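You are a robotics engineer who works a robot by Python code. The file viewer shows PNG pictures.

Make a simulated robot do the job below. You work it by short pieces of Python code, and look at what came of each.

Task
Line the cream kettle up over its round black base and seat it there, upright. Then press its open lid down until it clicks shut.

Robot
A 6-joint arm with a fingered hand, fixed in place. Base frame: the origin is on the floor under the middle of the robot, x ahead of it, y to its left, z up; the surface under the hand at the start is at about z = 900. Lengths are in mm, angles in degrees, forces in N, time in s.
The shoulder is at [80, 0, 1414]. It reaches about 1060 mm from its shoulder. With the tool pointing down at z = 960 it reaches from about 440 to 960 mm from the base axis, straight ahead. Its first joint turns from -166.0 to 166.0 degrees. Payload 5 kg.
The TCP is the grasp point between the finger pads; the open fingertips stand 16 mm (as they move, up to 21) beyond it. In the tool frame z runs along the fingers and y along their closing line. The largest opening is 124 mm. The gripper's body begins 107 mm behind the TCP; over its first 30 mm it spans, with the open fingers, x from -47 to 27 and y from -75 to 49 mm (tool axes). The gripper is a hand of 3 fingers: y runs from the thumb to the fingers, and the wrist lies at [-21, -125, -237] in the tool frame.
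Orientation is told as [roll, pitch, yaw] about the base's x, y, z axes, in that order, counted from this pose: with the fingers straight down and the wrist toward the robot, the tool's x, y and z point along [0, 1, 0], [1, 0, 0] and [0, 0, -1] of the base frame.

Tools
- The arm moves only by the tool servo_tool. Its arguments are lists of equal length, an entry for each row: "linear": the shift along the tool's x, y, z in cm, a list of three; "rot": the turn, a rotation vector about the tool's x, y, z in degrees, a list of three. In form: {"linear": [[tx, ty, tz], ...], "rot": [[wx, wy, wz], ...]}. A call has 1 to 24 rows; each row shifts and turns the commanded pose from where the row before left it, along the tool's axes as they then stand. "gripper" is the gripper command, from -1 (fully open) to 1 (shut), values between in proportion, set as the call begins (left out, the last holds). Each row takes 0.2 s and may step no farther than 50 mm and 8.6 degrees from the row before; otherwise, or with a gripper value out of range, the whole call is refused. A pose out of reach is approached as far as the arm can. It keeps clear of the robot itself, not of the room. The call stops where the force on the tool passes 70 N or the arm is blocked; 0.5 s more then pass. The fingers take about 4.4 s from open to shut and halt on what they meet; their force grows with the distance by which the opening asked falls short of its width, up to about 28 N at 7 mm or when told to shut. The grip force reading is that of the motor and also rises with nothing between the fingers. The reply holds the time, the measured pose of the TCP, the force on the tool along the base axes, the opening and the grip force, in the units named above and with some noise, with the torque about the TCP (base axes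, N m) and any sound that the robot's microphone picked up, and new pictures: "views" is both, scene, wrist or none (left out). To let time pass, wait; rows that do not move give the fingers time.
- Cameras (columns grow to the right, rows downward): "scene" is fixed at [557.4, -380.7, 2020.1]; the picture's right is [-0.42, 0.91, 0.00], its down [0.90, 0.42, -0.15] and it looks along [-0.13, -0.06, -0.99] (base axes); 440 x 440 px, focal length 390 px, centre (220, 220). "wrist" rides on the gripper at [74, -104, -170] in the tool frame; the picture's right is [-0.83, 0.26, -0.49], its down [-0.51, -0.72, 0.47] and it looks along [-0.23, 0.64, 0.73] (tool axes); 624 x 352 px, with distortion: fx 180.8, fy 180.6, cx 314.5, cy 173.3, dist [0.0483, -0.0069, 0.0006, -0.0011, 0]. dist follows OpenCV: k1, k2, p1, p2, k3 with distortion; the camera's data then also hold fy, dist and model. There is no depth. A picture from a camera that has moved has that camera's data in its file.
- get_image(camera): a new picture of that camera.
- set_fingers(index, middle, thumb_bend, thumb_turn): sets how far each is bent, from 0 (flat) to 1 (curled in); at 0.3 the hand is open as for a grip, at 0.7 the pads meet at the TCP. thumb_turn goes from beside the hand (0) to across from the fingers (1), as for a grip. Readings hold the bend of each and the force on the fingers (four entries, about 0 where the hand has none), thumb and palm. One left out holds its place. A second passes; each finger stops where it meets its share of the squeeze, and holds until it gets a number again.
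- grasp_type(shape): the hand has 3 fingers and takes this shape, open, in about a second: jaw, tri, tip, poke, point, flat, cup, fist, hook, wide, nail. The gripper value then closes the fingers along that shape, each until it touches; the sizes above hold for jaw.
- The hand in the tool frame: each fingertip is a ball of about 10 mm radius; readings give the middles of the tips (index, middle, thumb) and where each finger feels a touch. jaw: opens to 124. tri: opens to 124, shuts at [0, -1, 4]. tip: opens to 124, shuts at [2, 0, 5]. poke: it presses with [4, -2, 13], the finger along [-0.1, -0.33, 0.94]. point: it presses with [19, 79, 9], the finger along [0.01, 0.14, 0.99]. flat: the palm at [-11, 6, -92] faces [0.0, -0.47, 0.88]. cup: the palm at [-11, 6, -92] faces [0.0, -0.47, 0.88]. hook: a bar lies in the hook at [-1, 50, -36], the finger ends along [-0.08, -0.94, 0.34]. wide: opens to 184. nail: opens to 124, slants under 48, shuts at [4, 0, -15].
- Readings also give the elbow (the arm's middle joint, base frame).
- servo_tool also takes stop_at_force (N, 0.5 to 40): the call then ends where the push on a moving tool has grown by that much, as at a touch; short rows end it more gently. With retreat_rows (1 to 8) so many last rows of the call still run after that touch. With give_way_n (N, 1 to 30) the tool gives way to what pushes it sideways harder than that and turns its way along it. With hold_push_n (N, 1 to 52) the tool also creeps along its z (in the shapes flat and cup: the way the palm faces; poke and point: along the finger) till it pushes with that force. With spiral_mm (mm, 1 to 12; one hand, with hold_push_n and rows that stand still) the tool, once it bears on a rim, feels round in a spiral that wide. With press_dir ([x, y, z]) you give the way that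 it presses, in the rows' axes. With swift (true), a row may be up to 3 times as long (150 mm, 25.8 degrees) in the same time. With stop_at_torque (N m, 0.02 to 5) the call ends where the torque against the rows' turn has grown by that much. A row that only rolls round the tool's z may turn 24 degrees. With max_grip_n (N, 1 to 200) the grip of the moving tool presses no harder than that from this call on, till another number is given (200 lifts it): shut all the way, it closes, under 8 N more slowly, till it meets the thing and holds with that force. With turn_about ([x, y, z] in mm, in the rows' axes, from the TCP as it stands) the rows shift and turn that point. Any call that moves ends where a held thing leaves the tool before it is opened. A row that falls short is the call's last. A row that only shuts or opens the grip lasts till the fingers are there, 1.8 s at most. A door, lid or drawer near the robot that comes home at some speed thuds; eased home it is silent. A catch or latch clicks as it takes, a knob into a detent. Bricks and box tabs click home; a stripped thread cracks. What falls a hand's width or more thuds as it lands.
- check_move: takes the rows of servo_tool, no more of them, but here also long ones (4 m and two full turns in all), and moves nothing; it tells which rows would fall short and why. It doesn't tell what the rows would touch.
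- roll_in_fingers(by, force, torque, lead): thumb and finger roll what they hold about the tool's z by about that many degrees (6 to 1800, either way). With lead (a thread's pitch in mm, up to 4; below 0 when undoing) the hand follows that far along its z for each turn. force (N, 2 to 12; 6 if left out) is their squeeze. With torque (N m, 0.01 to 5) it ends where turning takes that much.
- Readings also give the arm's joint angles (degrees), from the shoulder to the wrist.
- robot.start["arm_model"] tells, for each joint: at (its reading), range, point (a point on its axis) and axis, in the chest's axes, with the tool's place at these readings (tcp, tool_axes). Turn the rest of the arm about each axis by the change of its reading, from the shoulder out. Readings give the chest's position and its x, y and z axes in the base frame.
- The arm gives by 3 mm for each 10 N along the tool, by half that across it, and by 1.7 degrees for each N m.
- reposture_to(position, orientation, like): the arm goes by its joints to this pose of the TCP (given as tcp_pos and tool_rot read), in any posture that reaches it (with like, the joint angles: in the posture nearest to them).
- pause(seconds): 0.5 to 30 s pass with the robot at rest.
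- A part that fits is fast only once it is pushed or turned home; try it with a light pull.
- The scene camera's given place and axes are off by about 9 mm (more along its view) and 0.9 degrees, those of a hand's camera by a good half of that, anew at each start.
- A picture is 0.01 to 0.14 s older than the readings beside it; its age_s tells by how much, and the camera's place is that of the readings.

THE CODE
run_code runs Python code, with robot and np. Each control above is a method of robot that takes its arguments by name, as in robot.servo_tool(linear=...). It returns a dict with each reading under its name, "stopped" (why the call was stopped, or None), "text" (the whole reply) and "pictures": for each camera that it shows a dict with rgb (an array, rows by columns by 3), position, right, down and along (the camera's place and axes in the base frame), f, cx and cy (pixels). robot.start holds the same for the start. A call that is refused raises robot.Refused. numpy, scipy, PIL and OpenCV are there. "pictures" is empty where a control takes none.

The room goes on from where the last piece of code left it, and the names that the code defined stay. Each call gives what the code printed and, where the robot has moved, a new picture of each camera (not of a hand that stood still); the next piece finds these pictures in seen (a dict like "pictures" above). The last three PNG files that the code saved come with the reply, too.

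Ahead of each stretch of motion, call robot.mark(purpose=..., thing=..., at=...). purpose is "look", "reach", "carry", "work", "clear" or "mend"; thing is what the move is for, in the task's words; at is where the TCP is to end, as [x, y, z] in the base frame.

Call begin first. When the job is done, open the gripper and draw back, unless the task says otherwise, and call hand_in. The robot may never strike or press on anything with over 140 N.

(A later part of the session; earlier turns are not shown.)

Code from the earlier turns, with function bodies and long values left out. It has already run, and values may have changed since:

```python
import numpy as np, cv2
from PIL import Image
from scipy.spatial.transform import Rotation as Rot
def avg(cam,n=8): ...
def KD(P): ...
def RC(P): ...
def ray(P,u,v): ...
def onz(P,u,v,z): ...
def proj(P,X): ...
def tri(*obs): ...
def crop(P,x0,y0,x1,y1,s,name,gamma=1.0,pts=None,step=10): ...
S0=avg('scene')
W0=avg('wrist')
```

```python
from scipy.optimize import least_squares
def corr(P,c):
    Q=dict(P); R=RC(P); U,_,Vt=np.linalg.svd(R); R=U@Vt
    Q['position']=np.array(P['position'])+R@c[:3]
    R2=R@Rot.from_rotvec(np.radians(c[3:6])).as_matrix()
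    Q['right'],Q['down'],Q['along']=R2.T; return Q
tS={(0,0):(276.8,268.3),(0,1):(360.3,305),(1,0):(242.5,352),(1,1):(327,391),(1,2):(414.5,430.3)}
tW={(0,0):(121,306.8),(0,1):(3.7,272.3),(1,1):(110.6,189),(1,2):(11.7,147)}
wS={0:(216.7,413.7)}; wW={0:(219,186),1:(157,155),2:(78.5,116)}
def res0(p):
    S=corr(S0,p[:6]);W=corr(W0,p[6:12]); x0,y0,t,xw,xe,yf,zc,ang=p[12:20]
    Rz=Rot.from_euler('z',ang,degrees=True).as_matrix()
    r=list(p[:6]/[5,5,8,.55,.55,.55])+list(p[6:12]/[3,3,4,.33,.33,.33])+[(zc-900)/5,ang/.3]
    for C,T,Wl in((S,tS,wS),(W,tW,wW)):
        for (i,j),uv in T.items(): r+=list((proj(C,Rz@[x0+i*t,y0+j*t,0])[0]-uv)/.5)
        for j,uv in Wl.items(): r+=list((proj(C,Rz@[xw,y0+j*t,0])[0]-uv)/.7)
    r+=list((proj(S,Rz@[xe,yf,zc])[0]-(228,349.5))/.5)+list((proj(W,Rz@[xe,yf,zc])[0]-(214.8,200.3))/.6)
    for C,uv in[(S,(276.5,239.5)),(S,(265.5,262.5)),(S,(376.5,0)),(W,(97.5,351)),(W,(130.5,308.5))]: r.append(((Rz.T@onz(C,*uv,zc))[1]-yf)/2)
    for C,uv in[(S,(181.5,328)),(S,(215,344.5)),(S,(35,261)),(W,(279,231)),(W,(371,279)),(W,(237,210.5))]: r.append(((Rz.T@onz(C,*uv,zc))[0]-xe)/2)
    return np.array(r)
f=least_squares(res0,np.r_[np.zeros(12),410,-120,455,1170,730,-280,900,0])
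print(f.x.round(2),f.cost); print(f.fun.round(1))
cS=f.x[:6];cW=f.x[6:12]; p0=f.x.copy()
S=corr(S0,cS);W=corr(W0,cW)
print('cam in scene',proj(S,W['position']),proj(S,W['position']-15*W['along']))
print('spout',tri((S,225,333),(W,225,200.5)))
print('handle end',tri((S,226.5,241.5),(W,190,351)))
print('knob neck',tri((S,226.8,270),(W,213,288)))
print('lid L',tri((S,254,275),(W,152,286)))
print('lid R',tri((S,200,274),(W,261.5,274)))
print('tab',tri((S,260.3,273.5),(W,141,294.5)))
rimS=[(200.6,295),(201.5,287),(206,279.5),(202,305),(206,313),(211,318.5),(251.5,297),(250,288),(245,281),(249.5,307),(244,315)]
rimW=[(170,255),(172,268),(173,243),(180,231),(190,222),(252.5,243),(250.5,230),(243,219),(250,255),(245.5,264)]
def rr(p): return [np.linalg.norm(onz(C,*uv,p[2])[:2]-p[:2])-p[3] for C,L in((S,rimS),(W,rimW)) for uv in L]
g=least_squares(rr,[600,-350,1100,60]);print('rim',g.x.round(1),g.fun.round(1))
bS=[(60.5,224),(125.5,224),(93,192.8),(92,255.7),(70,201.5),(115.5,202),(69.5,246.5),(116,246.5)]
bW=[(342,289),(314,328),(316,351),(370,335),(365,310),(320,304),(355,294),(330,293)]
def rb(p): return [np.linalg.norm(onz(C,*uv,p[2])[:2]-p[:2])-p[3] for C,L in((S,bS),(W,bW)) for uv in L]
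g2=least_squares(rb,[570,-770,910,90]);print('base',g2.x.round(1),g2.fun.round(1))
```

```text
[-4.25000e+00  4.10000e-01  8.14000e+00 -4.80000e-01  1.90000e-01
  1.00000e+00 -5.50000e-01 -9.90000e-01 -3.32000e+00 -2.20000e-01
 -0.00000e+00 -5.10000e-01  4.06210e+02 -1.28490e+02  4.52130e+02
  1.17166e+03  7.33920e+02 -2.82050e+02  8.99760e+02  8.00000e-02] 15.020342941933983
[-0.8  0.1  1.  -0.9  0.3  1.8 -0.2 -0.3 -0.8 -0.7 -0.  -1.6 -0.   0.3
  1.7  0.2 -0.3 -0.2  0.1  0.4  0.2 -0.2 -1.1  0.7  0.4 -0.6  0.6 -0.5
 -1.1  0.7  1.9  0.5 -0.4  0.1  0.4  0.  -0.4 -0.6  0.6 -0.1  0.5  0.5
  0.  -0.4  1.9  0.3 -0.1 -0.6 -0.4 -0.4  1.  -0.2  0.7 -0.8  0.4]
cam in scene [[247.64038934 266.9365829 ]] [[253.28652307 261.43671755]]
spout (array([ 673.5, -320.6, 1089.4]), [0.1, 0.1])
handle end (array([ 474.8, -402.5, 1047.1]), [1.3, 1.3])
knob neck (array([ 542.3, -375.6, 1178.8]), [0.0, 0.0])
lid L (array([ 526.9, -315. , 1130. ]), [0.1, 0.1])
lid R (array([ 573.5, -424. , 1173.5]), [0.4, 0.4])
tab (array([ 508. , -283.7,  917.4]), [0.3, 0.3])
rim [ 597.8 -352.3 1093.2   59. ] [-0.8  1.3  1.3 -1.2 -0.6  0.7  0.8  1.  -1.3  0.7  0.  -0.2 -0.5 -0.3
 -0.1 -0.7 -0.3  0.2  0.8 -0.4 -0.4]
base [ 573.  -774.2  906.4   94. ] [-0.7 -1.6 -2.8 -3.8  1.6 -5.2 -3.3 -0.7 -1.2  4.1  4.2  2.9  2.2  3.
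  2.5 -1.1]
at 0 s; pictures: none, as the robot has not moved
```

```python
np.set_printoptions(suppress=True,linewidth=160)
kc=g.x[:2]
wat=[(181,237),(195,227.5),(210,224),(225,227),(240,241),(242.5,253),(241,264)]
h=least_squares(lambda p:[np.linalg.norm(onz(W,*uv,p[0])[:2]-kc)-p[1] for uv in wat],[1000,65]);print('inner',h.x,h.fun.round(1))
for z in (900,920,950):
    print(z,[round(np.linalg.norm(onz(W,*uv,z)[:2]-kc),1) for uv in [(162,270),(165,256),(173,295),(187,300.3)]],[round(np.linalg.norm(onz(S,*uv,z)[:2]-kc),1) for uv in [(198,284),(201,277),(253,287),(251,280)]])
am=robot.start['arm_model']; CH=np.array([0.4,0.7,1413.3])
idx=[0,1,3,4,5,6]; q0=np.array(am['at'])[idx]; lim=np.array(am['range'])[idx]
PT=np.array(am['point'])[idx]+CH; AX=np.array(am['axis'])[idx]; T0=np.array(am['tcp'])+CH; R0=np.array([[0,1,0],[1,0,0],[0,0,-1.]]).T
def fk(q):
    R=np.eye(3);t=np.zeros(3);pts=[]
    for i in range(6):
        pts.append(R@PT[i]+t)
        Ri=Rot.from_rotvec(AX[i]/np.linalg.norm(AX[i])*np.radians(q[i]-q0[i])).as_matrix()
        t=t+R@(PT[i]-Ri@PT[i]);R=R@Ri
    return R@T0+t,R@R0,np.array(pts)
def ik(p,R,qs):
    def r(q):
        a,b,_=fk(q);return np.r_[a-p,300*Rot.from_matrix(b@R.T).as_rotvec()]
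    f=least_squares(r,np.clip(qs,lim[:,0]+.01,lim[:,1]-.01),bounds=(lim[:,0],lim[:,1]));return f.x,np.linalg.norm(f.fun)
def ikall(p,R):
    out=[];rng=np.random.default_rng(0)
    for k in range(14):
        qs=np.r_[rng.uniform(20,80),rng.uniform(30,100),rng.uniform(30,120),rng.uniform(-150,150),rng.uniform(-100,50),rng.uniform(-150,150)]
        q,e=ik(p,R,qs)
        if e<1 and not any(np.abs(q-o).max()<2 for o in out): out.append(q)
    return out
def Rside(az,pitch=0,roll=0):
    z=np.array([np.cos(np.radians(az)),np.sin(np.radians(az)),0]);x=np.array([0,0,1.]);y=np.cross(z,x)
    return np.c_[x,y,z]@Rot.from_euler('YZ',[-pitch,roll],degrees=True).as_matrix()
def Rof(r): return Rot.from_euler('xyz',r,degrees=True).as_matrix()@R0
def rpy(R): return Rot.from_matrix(R@R0.T).as_euler('xyz',degrees=True)
hb=np.array([484,-399,1010.])
for az in (25,10,-5,-20,-35,-50,-65):
    R=Rside(az);p=hb+R@[0,-15,45]
    for q in ikall(p,R): print(az,q.round(0),'elbow',fk(q)[2][2].round(0),'wrist',fk(q)[2][4].round(0))
```

```text
inner [942.29636504  73.79447052] [ 2.1  3.3  2.1 -1.5 -2.7 -2.3 -1.1]
900 [np.float64(82.0), np.float64(84.1), np.float64(80.0), np.float64(79.1)] [np.float64(78.8), np.float64(79.9), np.float64(81.5), np.float64(82.6)]
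920 [np.float64(80.3), np.float64(81.7), np.float64(79.4), np.float64(78.6)] [np.float64(77.9), np.float64(79.2), np.float64(80.0), np.float64(81.3)]
950 [np.float64(78.0), np.float64(78.2), np.float64(78.5), np.float64(77.9)] [np.float64(76.6), np.float64(78.1), np.float64(77.7), np.float64(79.3)]
25 [ 64.  -2.  97.  86. -53.   6.] elbow [ 90. -20. 997.] wrist [ 250. -354.  989.]
10 [ 57.  -8. 103.  82. -31.  10.] elbow [ 70.  17. 997.] wrist [ 270. -295.  989.]
10 [  57.   -8.  103.  -98.   31. -170.] elbow [ 70.  17. 997.] wrist [ 270. -295.  989.]
-5 [  47.  -11.  105. -131.    7. -139.] elbow [ 54.  29. 998.] wrist [ 304. -243.  989.]
-5 [ 47. -11. 105.  49.  -7.  41.] elbow [ 54.  29. 998.] wrist [ 304. -243.  989.]
-20 [ 37. -10. 105. -77. -21. 166.] elbow [ 55.  20. 998.] wrist [ 351. -202.  989.]
-20 [ 37. -10. 105. 103.  21. -13.] elbow [ 55.  20. 998.] wrist [ 351. -202.  989.]
-35 [ 28.  -5. 100.  95.  44.  -7.] elbow [ 80.   1. 997.] wrist [ 406. -174.  989.]
at 0 s; pictures: none, as the robot has not moved
```

```python
# thumb/finger outline in the tool frame
st=robot.start; Rt=Rof(st['tool_rot']); pt=np.array(st['tcp_pos'])
def ontoolx(P,u,v,x,pt,Rt):
    o,d=ray(P,u,v);o=Rt.T@(o-pt);d=Rt.T@d;return (o+d*(x-o[0])/d[0]).round(0)
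print('tips px',proj(W,(Rt@np.array(st['fingertips']).T).T+pt))
for n,uv in dict(tip=(301,277),ip=(316,263),mcp=(345,240),cmc=(395,185),idxtip=(327,166),dip=(333,163),pip=(345,153),imcp=(380,143)).items():
    print(n,[ontoolx(W,*uv,x,pt,Rt) for x in (0,5,10,15)])
u=np.array([673.5,-320.6])-np.array([474.8,-402.5]);print('kettle az',np.degrees(np.arctan2(u[1],u[0])));u/=np.linalg.norm(u);v=np.array([-u[1],u[0]])
def onmid(P,uu,vv,off=0):
    o,d=ray(P,uu,vv);t=(off-(o[:2]-kc)@v)/(d[:2]@v);X=o+d*t;return round((X[:2]-kc)@u),round(X[2])
for z in (1200,1215,1230):
    print(z,'lid top S',((onz(S,227,279.3,z)[:2]-kc)@u).round(),'W',((onz(W,215,266.2,z)[:2]-kc)@u).round())
def Rtop(az,lean,tilt):
    # az: azimuth of tool x; lean: hand body toward +x; tilt: hand body toward the thumb side
    x=np.array([np.cos(np.radians(az)),np.sin(np.radians(az)),0]);z=np.array([0,0,-1.]);y=np.cross(z,x)
    return np.c_[x,y,z]@Rot.from_euler('XY',[-tilt,-lean],degrees=True).as_matrix()
print(Rtop(22,20,5).round(2))
for lean,tilt in[(15,0),(20,5),(25,3),(30,0),(30,4),(35,0),(40,0)]:
    R=Rtop(22,lean,tilt);p=np.r_[kc,1065]
    q,e=ik(p,R,q0);q2,e2=ik(p-90*R[:,2],R,q0);q3,e3=ik(p+[0,0,50],R,q0)
    print(lean,tilt,'pick',q.round(0),round(e,1),'pre',q2.round(0),round(e2,1),'lift',q3.round(0),round(e3,1))
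    for az in (22,40,55,70):
        R=Rtop(az,lean,tilt);q4,e=ik(np.array([573,-774,1078.]),R,q);print('     ',az,q4.round(0),round(e,1))
```

```text
tips px [[324.31334755 164.25767186]
 [338.69680165 173.67451097]
 [296.89021688 277.48830032]]
tip [array([  0., -72.,  -5.]), array([  5., -74., -16.]), array([ 10., -76., -27.]), array([ 15., -78., -39.])]
ip [array([  0., -62., -26.]), array([  5., -65., -36.]), array([ 10., -68., -46.]), array([ 15., -71., -56.])]
mcp [array([  0., -50., -62.]), array([  5., -53., -70.]), array([ 10., -57., -77.]), array([ 15., -61., -84.])]
cmc [array([   0.,  -21., -107.]), array([   5.,  -27., -112.]), array([  10.,  -33., -116.]), array([  15.,  -38., -120.])]
idxtip [array([ 0., 83., 16.]), array([ 5., 71.,  4.]), array([10., 58., -9.]), array([ 15.,  46., -22.])]
dip [array([ 0., 76., -2.]), array([  5.,  64., -14.]), array([ 10.,  52., -25.]), array([ 15.,  40., -36.])]
pip [array([  0.,  75., -30.]), array([  5.,  63., -40.]), array([ 10.,  51., -49.]), array([ 15.,  39., -59.])]
imcp [array([  0.,  38., -92.]), array([  5.,  28., -97.]), array([  10.,   19., -102.]), array([  15.,    9., -108.])]
kettle az 22.400436248548328
1200 lid top S -41.0 W -40.0
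1215 lid top S -41.0 W -41.0
1230 lid top S -41.0 W -42.0
[[ 0.88  0.37 -0.29]
 [ 0.32 -0.92 -0.2 ]
 [-0.34  0.09 -0.94]]
15 0 pick [  24.   32.  100.  -37. -108.   20.] 0.0 pre [  22.   42.   99.  -39. -115.   16.] 0.0 lift [  24.   37.  101.  -38. -112.   16.] 0.0
      22 [ 53.  77.  12. -25. -55.  18.] 19.6
      40 [ 56.  77.  12. -11. -50.  -7.] 7.1
      55 [ 58.  77.  12.   4. -49. -30.] 5.4
      70 [ 61.  77.  12.  17. -51. -52.] 11.9
20 5 pick [  21.   31.   99.  -44. -105.   20.] 0.0 pre [  18.   40.   98.  -47. -112.   15.] 0.0 lift [  21.   35.  101.  -45. -109.   15.] 0.0
      22 [ 51.  76.  12. -34. -53.  23.] 10.9
      40 [ 54.  67.  30. -16. -54.  -6.] 0.0
      55 [ 57.  65.  35.   0. -54. -28.] 0.0
      70 [ 60.  67.  31.  16. -54. -51.] 0.0
25 3 pick [  20.   33.   94.  -47. -107.   17.] 0.0 pre [  17.   43.   91.  -50. -112.   14.] 0.0 lift [  20.   37.   96.  -48. -111.   13.] 0.0
      22 [ 50.  76.  12. -38. -55.  22.] 21.6
      40 [ 53.  71.  22. -23. -52.  -3.] 0.0
      55 [ 56.  65.  35.  -6. -54. -27.] 0.0
      70 [ 59.  64.  36.  10. -55. -49.] 0.0
30 0 pick [  20.   36.   90.  -49. -109.   15.] 0.0 pre [  17.   46.   84.  -52. -113.   12.] 0.0 lift [  20.   40.   92.  -51. -112.   10.] 0.0
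      22 [ 49.  76.  12. -40. -58.  20.] 34.6
      40 [ 52.  76.  12. -30. -49.   0.] 6.2
      55 [ 54.  66.  32. -13. -53. -26.] 0.0
      70 [ 57.  64.  37.   3. -55. -48.] 0.0
30 4 pick [  18.   34.   91.  -52. -106.   16.] 0.0 pre [  15.   44.   87.  -54. -111.   13.] 0.0 lift [  18.   38.   93.  -53. -110.   11.] 0.0
      22 [ 49.  75.  12. -44. -56.  24.] 25.1
      40 [ 52.  69.  25. -29. -52.  -2.] 0.0
      55 [ 55.  61.  40. -11. -53. -26.] 0.0
      70 [ 58.  60.  43.   6. -54. -49.] 0.0
35 0 pick [  18.   37.   86.  -53. -109.   13.] 0.0 pre [  15.   47.   79.  -55. -113.   12.] 0.0 lift [  18.   40.   88.  -55. -112.    8.] 0.0
      22 [ 48.  75.  12. -45. -59.  21.] 40.3
      40 [ 50.  75.  12. -36. -49.   2.] 7.2
      55 [ 53.  64.  35. -18. -53. -25.] 0.0
      70 [ 56.  60.  43.  -1. -54. -48.] 0.0
40 0 pick [  17.   38.   82.  -57. -109.   12.] 0.0 pre [  14.   49.   73.  -58. -112.   12.] 0.0 lift [  17.   41.   84.  -58. -112.    7.] 0.0
      22 [ 47.  75.  12. -50. -60.  21.] 46.2
      40 [ 49.  74.  12. -43. -50.   5.] 8.8
      55 [ 52.  62.  37. -24. -52. -24.] 0.0
      70 [ 55.  57.  47.  -5. -52. -48.] 0.0
at 0 s; pictures: none, as the robot has not moved
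```

```python
from scipy.spatial.transform import Slerp
def ease(n): 
    t=np.arange(1,n+1)/n; return 0.25*t+0.75*(3*t**2-2*t**3)
def bez(P,s):
    P=[np.array(p,float) for p in P]
    while len(P)>1: P=[a*(1-s)+b*s for a,b in zip(P[:-1],P[1:])]
    return P[0]
def path(P,Ra,Rb,n,rf=lambda s:s):
    sl=Slerp([0,1],Rot.from_matrix([Ra,Rb]));return [(bez(P,s),sl(np.clip(rf(s),0,1)).as_matrix()) for s in ease(n)]
def rows(p,R,poses):
    L=[];Wr=[]
    for p2,R2 in poses:
        L.append((R.T@(p2-p)/10).tolist());Wr.append(Rot.from_matrix(R.T@R2).as_rotvec(degrees=True).tolist());p,R=p2,R2
    return dict(linear=L,rot=Wr)
def pose(r): return np.array(r['tcp_pos'],float),Rof(r['tool_rot'])
def lidpts(c,az,zr,ang=80):
    u=np.array([np.cos(np.radians(az)),np.sin(np.radians(az)),0]);v=np.array([-u[1],u[0],0]);Z=np.array([0,0,1.])
    H=np.r_[c,zr]-60*u;a=np.radians(ang);d=u*np.cos(a)+Z*np.sin(a)
    return np.array([H+d*(60+r*np.cos(t))+v*r*np.sin(t) for r in(20,40,60) for t in np.linspace(0,6.28,40)])
HW=[((0,-104,-19),12),((0,-85,-45),14),((0,-60,-72),20),((0,-21,-107),22),((9,108,-19),12),((-16,108,-19),12),((-16,80,-55),14),((-22,38,-92),16),((4,38,-92),16),((-15,-20,-125),30),((-21,-60,-155),42),((-21,-85,-185),45),((-21,-125,-237),60),((74,-104,-170),28)]
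pA,RA=pose(robot.start)
RG=Rtop(22.4,17,6); pG=np.r_[kc,1070]
pPre=pG-55*RG[:,2]
ps=path([pA,[655,-350,1280],pPre-70*RG[:,2],pPre],RA,RG,16,lambda s:min(1,s*1.15))
q=q0;LP=lidpts(kc,22.4,1095)
for p,R in ps:
    q,e=ik(p,R,q);d=min(np.linalg.norm(LP-(p+R@np.array(c)),axis=1).min()-r for c,r in HW)
    J=fk(q)[2]; da=min(np.linalg.norm(LP-(J[2]*(1-s)+J[4]*s),axis=1).min()-50 for s in np.linspace(0,1,10))
    print(p.round(),q.round(),round(e,1),round(d),round(da))
rw=rows(pA,RA,ps);print(np.linalg.norm(rw['rot'],axis=1).max(),np.linalg.norm(rw['linear'],axis=1).max())
print(robot.check_move(**rw)['text'])
print(robot.check_move(**rows(pA,RA,ps+[(pG,RG),(pG+[0,0,45],RG),(np.array([590,-560,1115.]),Rtop(38,17,6)),(np.array([573,-774,1115.]),Rtop(53,17,6)),(np.array([576,-780,1075.]),Rtop(53,17,6))]))['text'])
print(ik(np.array([573,-774,1078.]),Rtop(53,17,6),q))
```

```text
[ 639. -423. 1287.] [  45.   60.   86.   27. -115.  -25.] 0.0 95 143
[ 640. -414. 1285.] [  44.   59.   89.   24. -115.  -23.] 0.9 89 139
[ 642. -403. 1282.] [  42.   57.   92.   19. -115.  -20.] 3.0 81 133
[ 643. -391. 1276.] [  40.   55.   96.   14. -115.  -17.] 4.9 73 129
[ 643. -379. 1268.] [  37.   53.   99.    7. -115.  -14.] 5.8 66 127
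[ 642. -368. 1257.] [  34.   51.  102.   -1. -115.  -11.] 5.1 60 127
[ 640. -358. 1243.] [  31.   48.  105.   -9. -115.   -8.] 2.4 57 131
[ 637. -350. 1227.] [  28.   46.  106.  -17. -115.   -5.] 0.0 57 136
[ 633. -344. 1210.] [  25.   44.  106.  -24. -114.   -1.] 0.0 60 141
[ 629. -340. 1193.] [  23.   42.  106.  -31. -112.    3.] 0.0 65 145
[ 624. -338. 1176.] [  21.   40.  105.  -37. -112.    8.] 0.0 71 147
[ 620. -337. 1160.] [  20.   39.  103.  -42. -111.   12.] 0.0 69 147
[ 617. -338. 1146.] [  19.   38.  102.  -45. -111.   16.] 0.0 58 145
[ 614. -339. 1135.] [  19.   37.  102.  -45. -110.   17.] 0.0 53 141
[ 612. -340. 1127.] [  20.   36.  102.  -44. -109.   17.] 0.0 49 138
[ 611. -341. 1122.] [  20.   35.  102.  -44. -109.   17.] 0.0 47 136
6.952027706121038 1.8504973902978297
would fall short: row 4 (row 4: joint 5 at its end (1 is at the shoulder); short by 14.0 mm and 5.0 degrees; another posture of the arm reaches the last pose)
fingertips at the last pose, as now bent (base frame): [[644.0, -405.0, 1123.0], [622.0, -414.0, 1130.0], [582.0, -276.0, 1113.0]]
would fall short: row 4, 5, 6 (row 4: joint 5 at its end (1 is at the shoulder); short by 14.0 mm and 5.0 degrees; another posture of the arm reaches the last pose)
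fingertips at the last pose, as now bent (base frame): [[636.0, -818.0, 1076.0], [622.0, -837.0, 1082.0], [517.0, -738.0, 1066.0]]
(array([ 58.01348608,  64.86923208,  34.98003901,   1.78463438, -54.02513607, -26.37346548]), np.float64(6.824372792356283e-13))
at 0 s; pictures: scene, wrist
```

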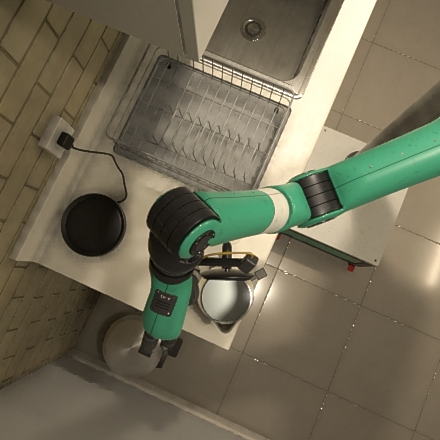

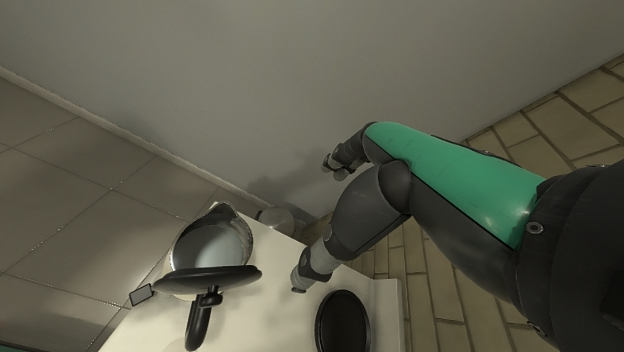

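```python
qPre,_=ik(pPre,RG,q0); qM,_=ik(pPre-70*RG[:,2],RG,qPre)
q1=q0+0.4*(qM-q0); q1[4]=-110
ps=[fk(bez([q0,q1,qM,qPre],s))[:2] for s in ease(16)]
ds=[round(min(np.linalg.norm(LP-(p+R@np.array(c)),axis=1).min()-r for c,r in HW)) for p,R in ps]
print([p.round().tolist() for p,R in ps],ds)
rw=rows(pA,RA,ps);c=robot.check_move(**rw);print(c['text'],np.linalg.norm(rw['rot'],axis=1).max())
if 'would fall short: row' not in c['text'] and min(ds)>35:
    robot.mark(purpose='reach',thing='cream kettle',at=pG.round().tolist())
    r=robot.grasp_type(shape='wide');print(r['text'])
    r=robot.servo_tool(**rw);print(r['text'])
    pC,RCm=ps[-1]
```

```text
[[641.0, -427.0, 1282.0], [646.0, -423.0, 1274.0], [652.0, -418.0, 1262.0], [658.0, -412.0, 1249.0], [661.0, -403.0, 1234.0], [662.0, -394.0, 1220.0], [660.0, -383.0, 1206.0], [656.0, -372.0, 1193.0], [649.0, -362.0, 1182.0], [641.0, -353.0, 1171.0], [632.0, -346.0, 1161.0], [625.0, -342.0, 1152.0], [619.0, -340.0, 1143.0], [615.0, -340.0, 1134.0], [612.0, -340.0, 1127.0], [611.0, -341.0, 1122.0]] [92, 82, 67, 52, 38, 32, 36, 46, 57, 66, 73, 70, 61, 54, 49, 47]
every row is in reach
fingertips at the last pose, as now bent (base frame): [[644.0, -405.0, 1123.0], [622.0, -414.0, 1129.0], [583.0, -276.0, 1113.0]] 7.803087762939789
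at 0 s; pictures: scene, wrist
```

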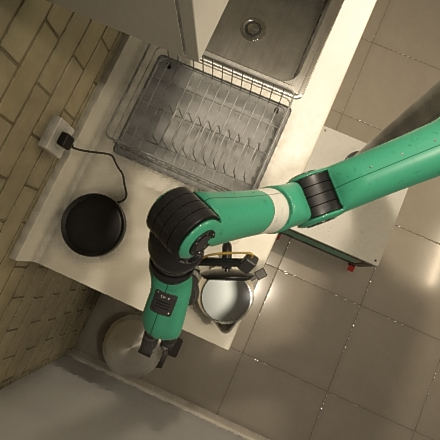

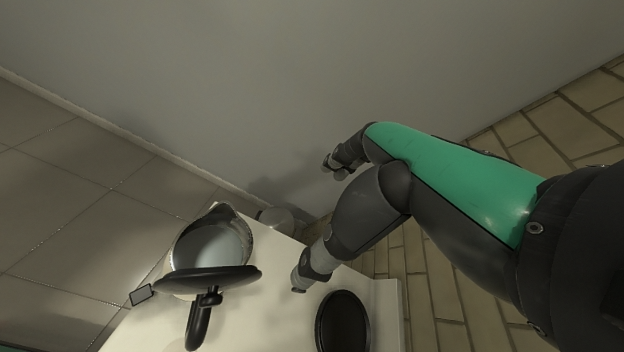

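```python
q1[4]=-113
ps=[fk(bez([q0,q1,qM,qPre],s))[:2] for s in ease(16)]
ds=[round(min(np.linalg.norm(LP-(p+R@np.array(c)),axis=1).min()-r for c,r in HW)) for p,R in ps]
print(ds)
rw=rows(pA,RA,ps);c=robot.check_move(**rw);print(c['text'],np.linalg.norm(rw['rot'],axis=1).max())
if 'would fall short: row' not in c['text'] and min(ds)>35:
    robot.mark(purpose='reach',thing='cream kettle',at=pG.round().tolist())
    r=robot.grasp_type(shape='wide');print(r['text'])
    r=robot.servo_tool(**rw);print(r['text'])
    pC,RCm=ps[-1]
    S1=avg('scene');W1=avg('wrist');r1=r
    Image.fromarray(W1['rgb']).resize((1872,1056),Image.LANCZOS).save('w.png')
    crop(S1,160,220,330,390,7,'a.png',.7)
```

```text
[93, 82, 67, 52, 38, 32, 36, 46, 57, 66, 73, 69, 61, 54, 49, 47]
every row is in reach
fingertips at the last pose, as now bent (base frame): [[644.0, -405.0, 1123.0], [622.0, -415.0, 1130.0], [583.0, -276.0, 1113.0]] 7.882764206147043
at 0 s; pictures: scene, wrist
```

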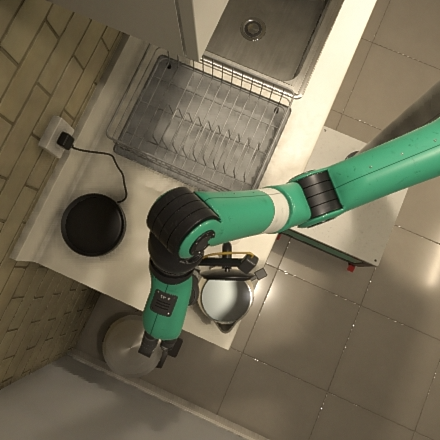

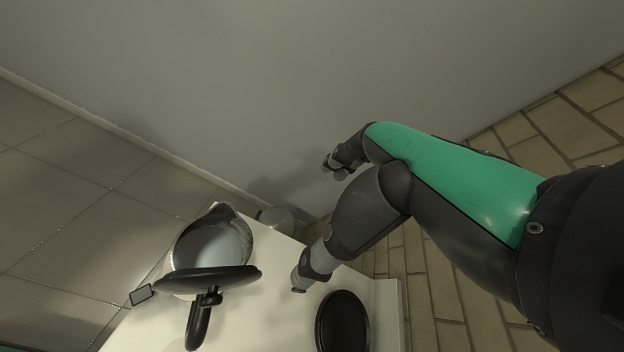

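```python
q1=q0+0.4*(qM-q0); q1[4]=-112; q1[1]+=5; q1[2]-=3
ps=[fk(bez([q0,q1,qM,qPre],s))[:2] for s in ease(16)]
ds=[round(min(np.linalg.norm(LP-(p+R@np.array(c)),axis=1).min()-r for c,r in HW)) for p,R in ps]
print(ds,[p.round().tolist() for p,R in ps])
rw=rows(pA,RA,ps);c=robot.check_move(**rw);print(c['text'],np.linalg.norm(rw['rot'],axis=1).max())
if 'would fall short: row' not in c['text'] and min(ds)>30:
    robot.mark(purpose='reach',thing='cream kettle',at=pG.round().tolist())
    r=robot.grasp_type(shape='wide');print(r['text'])
    r=robot.servo_tool(**rw);print(r['text'])
    pC,RCm=ps[-1]
    S1=avg('scene');W1=avg('wrist');r1=r
    Image.fromarray(W1['rgb']).resize((1872,1056),Image.LANCZOS).save('w.png')
    crop(S1,160,220,330,390,7,'a.png',.7)
```

```text
[95, 88, 78, 66, 55, 48, 47, 53, 61, 68, 74, 72, 62, 54, 49, 47] [[641.0, -427.0, 1285.0], [647.0, -424.0, 1281.0], [653.0, -420.0, 1273.0], [659.0, -414.0, 1264.0], [664.0, -406.0, 1251.0], [666.0, -396.0, 1237.0], [664.0, -385.0, 1222.0], [660.0, -373.0, 1207.0], [653.0, -363.0, 1193.0], [644.0, -354.0, 1179.0], [635.0, -347.0, 1166.0], [626.0, -342.0, 1155.0], [620.0, -340.0, 1144.0], [615.0, -340.0, 1134.0], [612.0, -340.0, 1127.0], [611.0, -341.0, 1122.0]]
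every row is in reach
fingertips at the last pose, as now bent (base frame): [[644.0, -405.0, 1123.0], [622.0, -415.0, 1130.0], [582.0, -276.0, 1113.0]] 7.8401125545478685
t: 0.9
tcp_pos: [637.4, -428.3, 1287.9]
tool_rot: [0.0, -0.1, 0.1]
contact_force: [0.5, -0.5, 0.2]
ft_torque: [0.01, 0.0, 0.02]
opening: 181.9
finger_force: 0.0
shape: wide
bend: [0.16, 0.18, 0.0, 1.0]
finger forces: [0.1, 0.0, 0.0, 0.0, 0.1, 0.0]
fingertips: [[8.7, 99.2, -17.1], [-15.9, 98.1, -16.6], [0.0, -102.8, -19.3]]
joint angles: [46.2, 60.8, 0.0, 84.4, 28.6, -114.7, -27.0]
elbow: [341.5, -274.1, 1247.3]
chest position: [0.4, 0.7, 1413.3]
chest axes: [[1.0, 0.0, 0.0], [0.0, 1.0, 0.0001], [0.0, -0.0001, 1.0]]
t: 4.5
tcp_pos: [610.0, -343.4, 1121.7]
tool_rot: [-17.1, -5.8, -67.7]
contact_force: [0.6, -0.2, 0.4]
ft_torque: [-0.04, -0.02, 0.0]
opening: 183.6
finger_force: 0.1
shape: wide
bend: [0.15, 0.16, 0.0, 1.0]
finger forces: [0.0, 0.0, 0.0, 0.0, 0.1, 0.1]
fingertips: [[8.6, 101.0, -19.5], [-15.5, 101.2, -17.3], [-0.2, -103.0, -19.9]]
joint angles: [19.8, 35.5, 0.0, 101.7, -44.1, -108.9, 17.3]
elbow: [336.4, -90.8, 1099.5]
joints allow a turn about the tool's z of: [30.0, -60.0]
chest position: [0.4, 0.7, 1413.3]
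chest axes: [[1.0, 0.0, 0.0], [0.0, 1.0, 0.0001], [0.0, -0.0001, 1.0]]
at 4 s; pictures: scene, wrist, w.png, a.png
```

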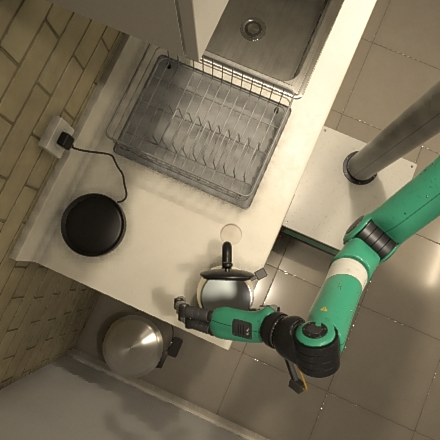

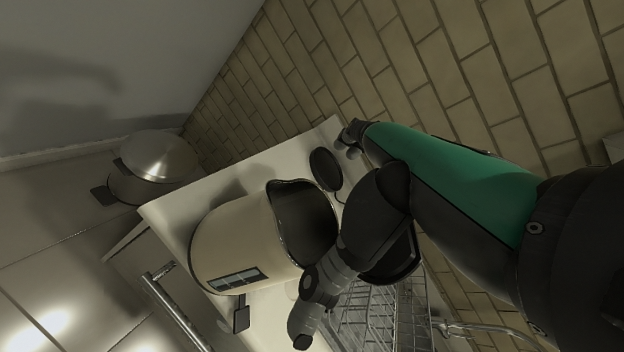

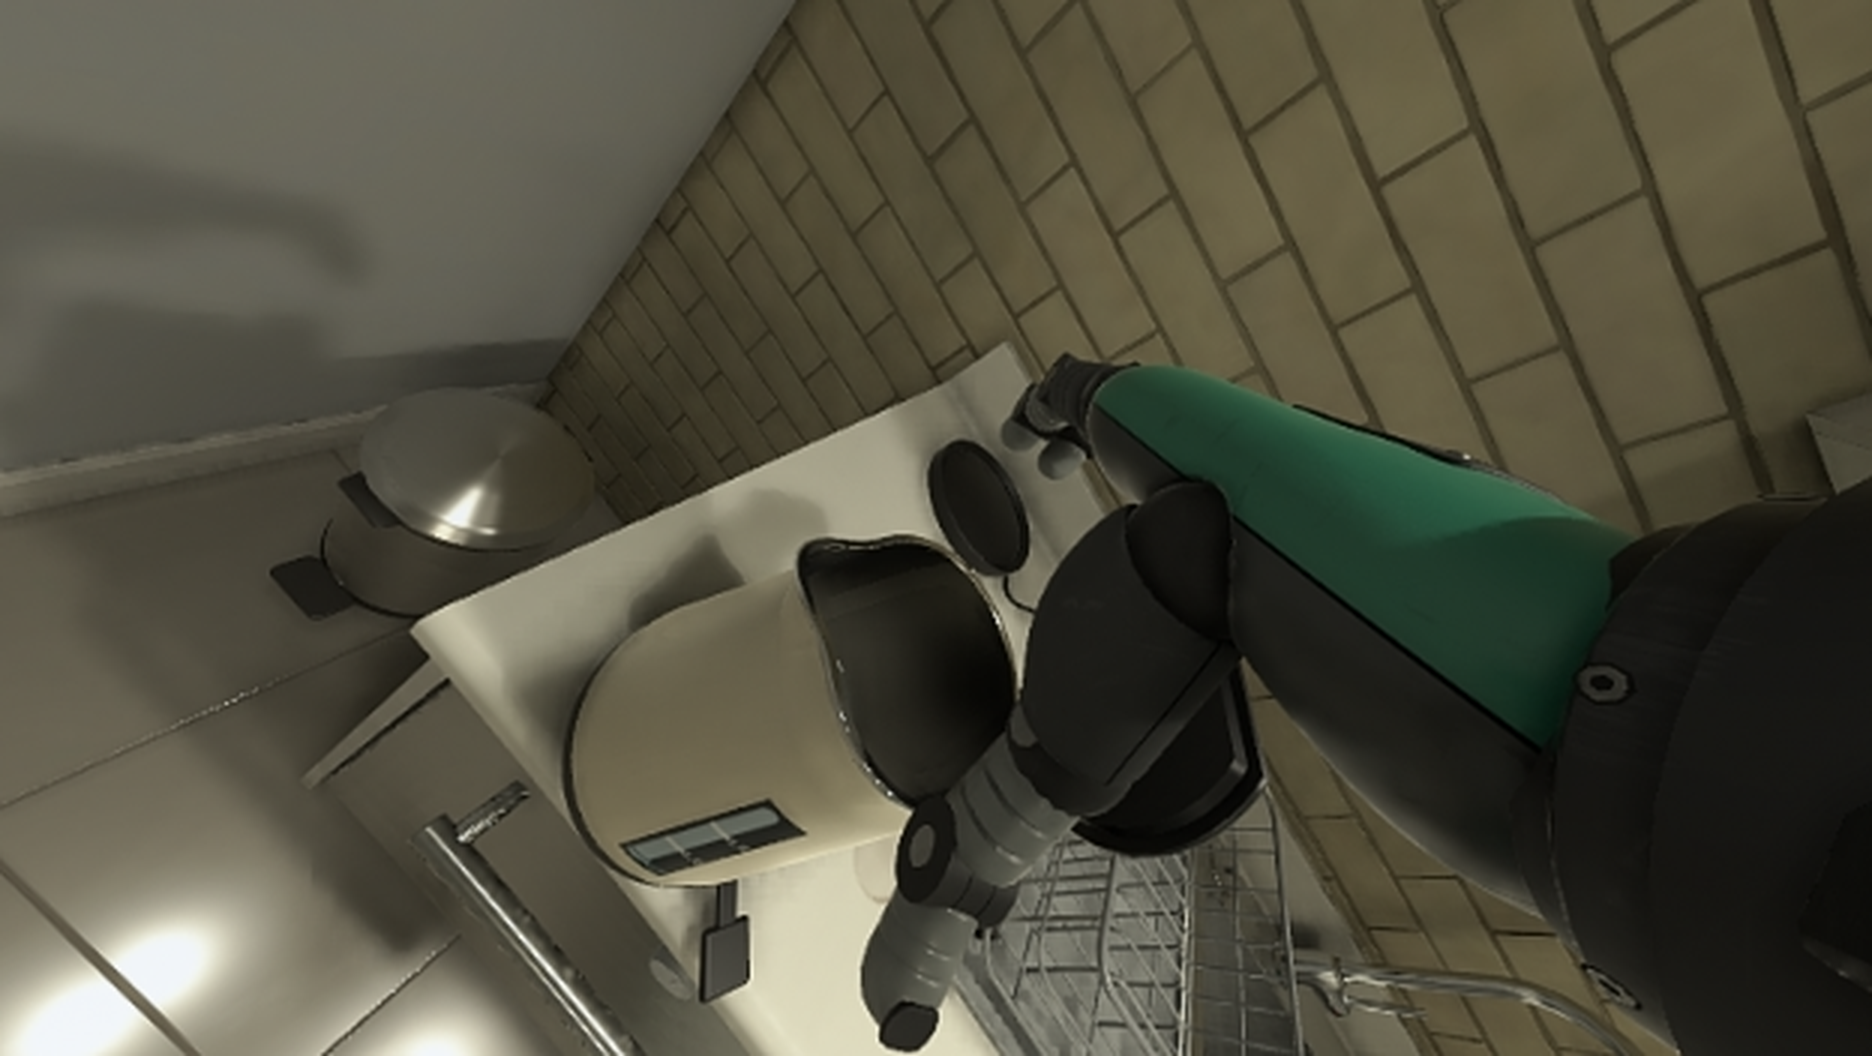

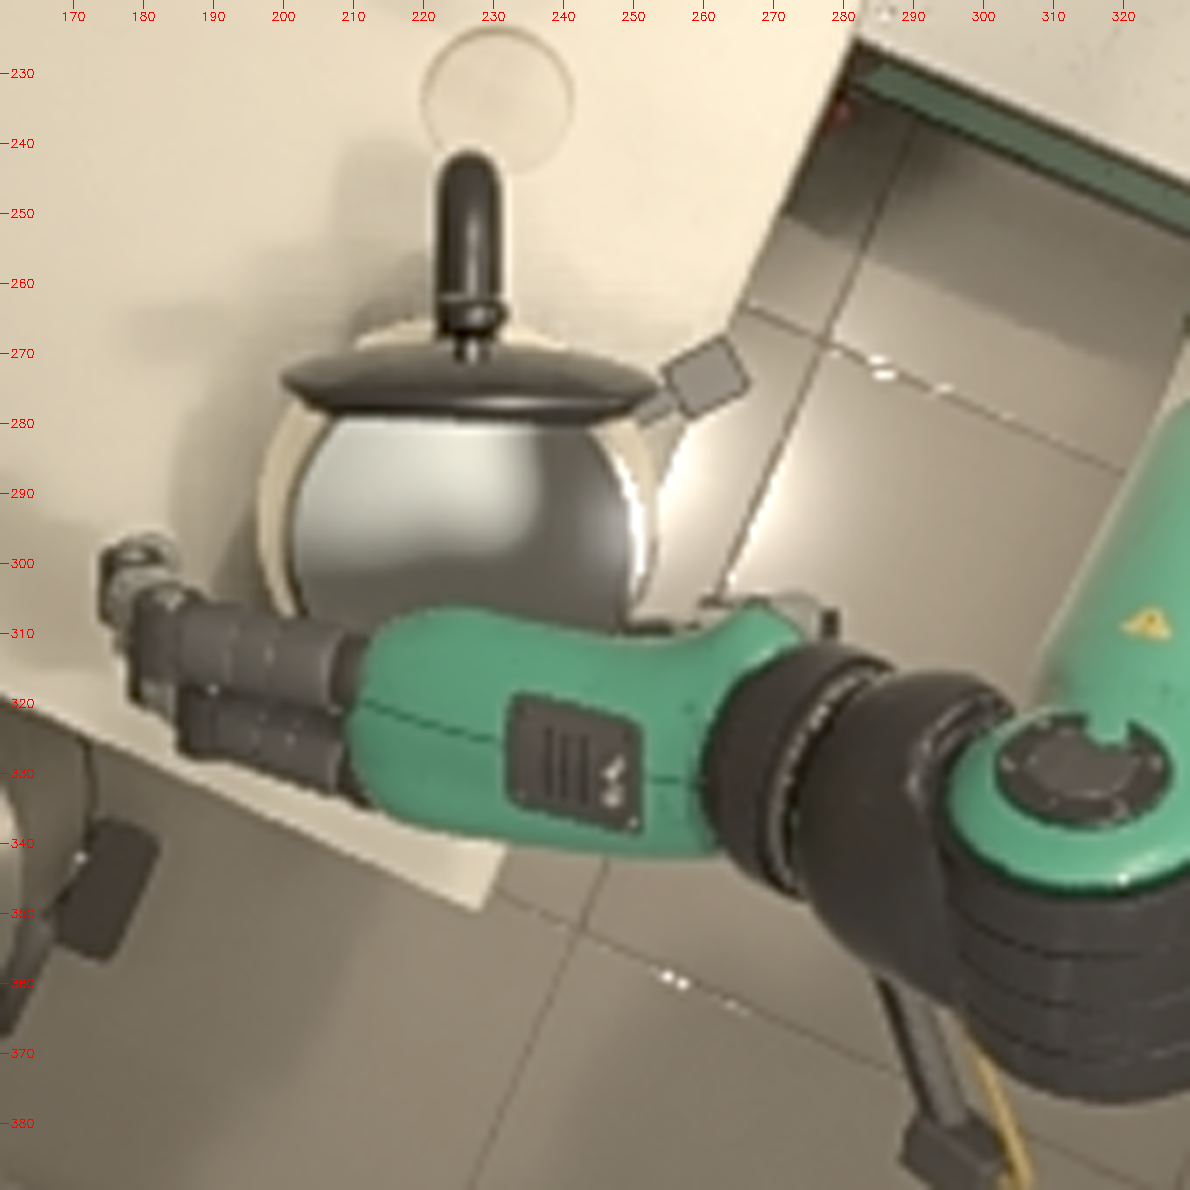

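```python
def circ(c,z,r,n=72): 
    t=np.linspace(0,2*np.pi,n,endpoint=False);return np.c_[c[0]+r*np.cos(t),c[1]+r*np.sin(t),np.full(n,z)]
Wb=corr(W1,cW)
crop(W1,130,165,350,345,7,'a.png',.6,pts=[(proj(Wb,circ(kc,1093,59,36)),(255,0,0)),(proj(Wb,circ(kc,900,80,36)),(0,255,0)),(proj(Wb,[734,-281,900]),(0,0,255))])
crop(W1,295,105,375,205,12,'b.png',.5,pts=[(proj(Wb,circ([573,-774],900,94,24)),(255,0,0))])
crop(W1,330,210,440,300,10,'c.png',.4,pts=[(proj(Wb,LP[80:]),(255,0,0))])
```

```text
at 4 s; pictures: a.png, b.png, c.png
```

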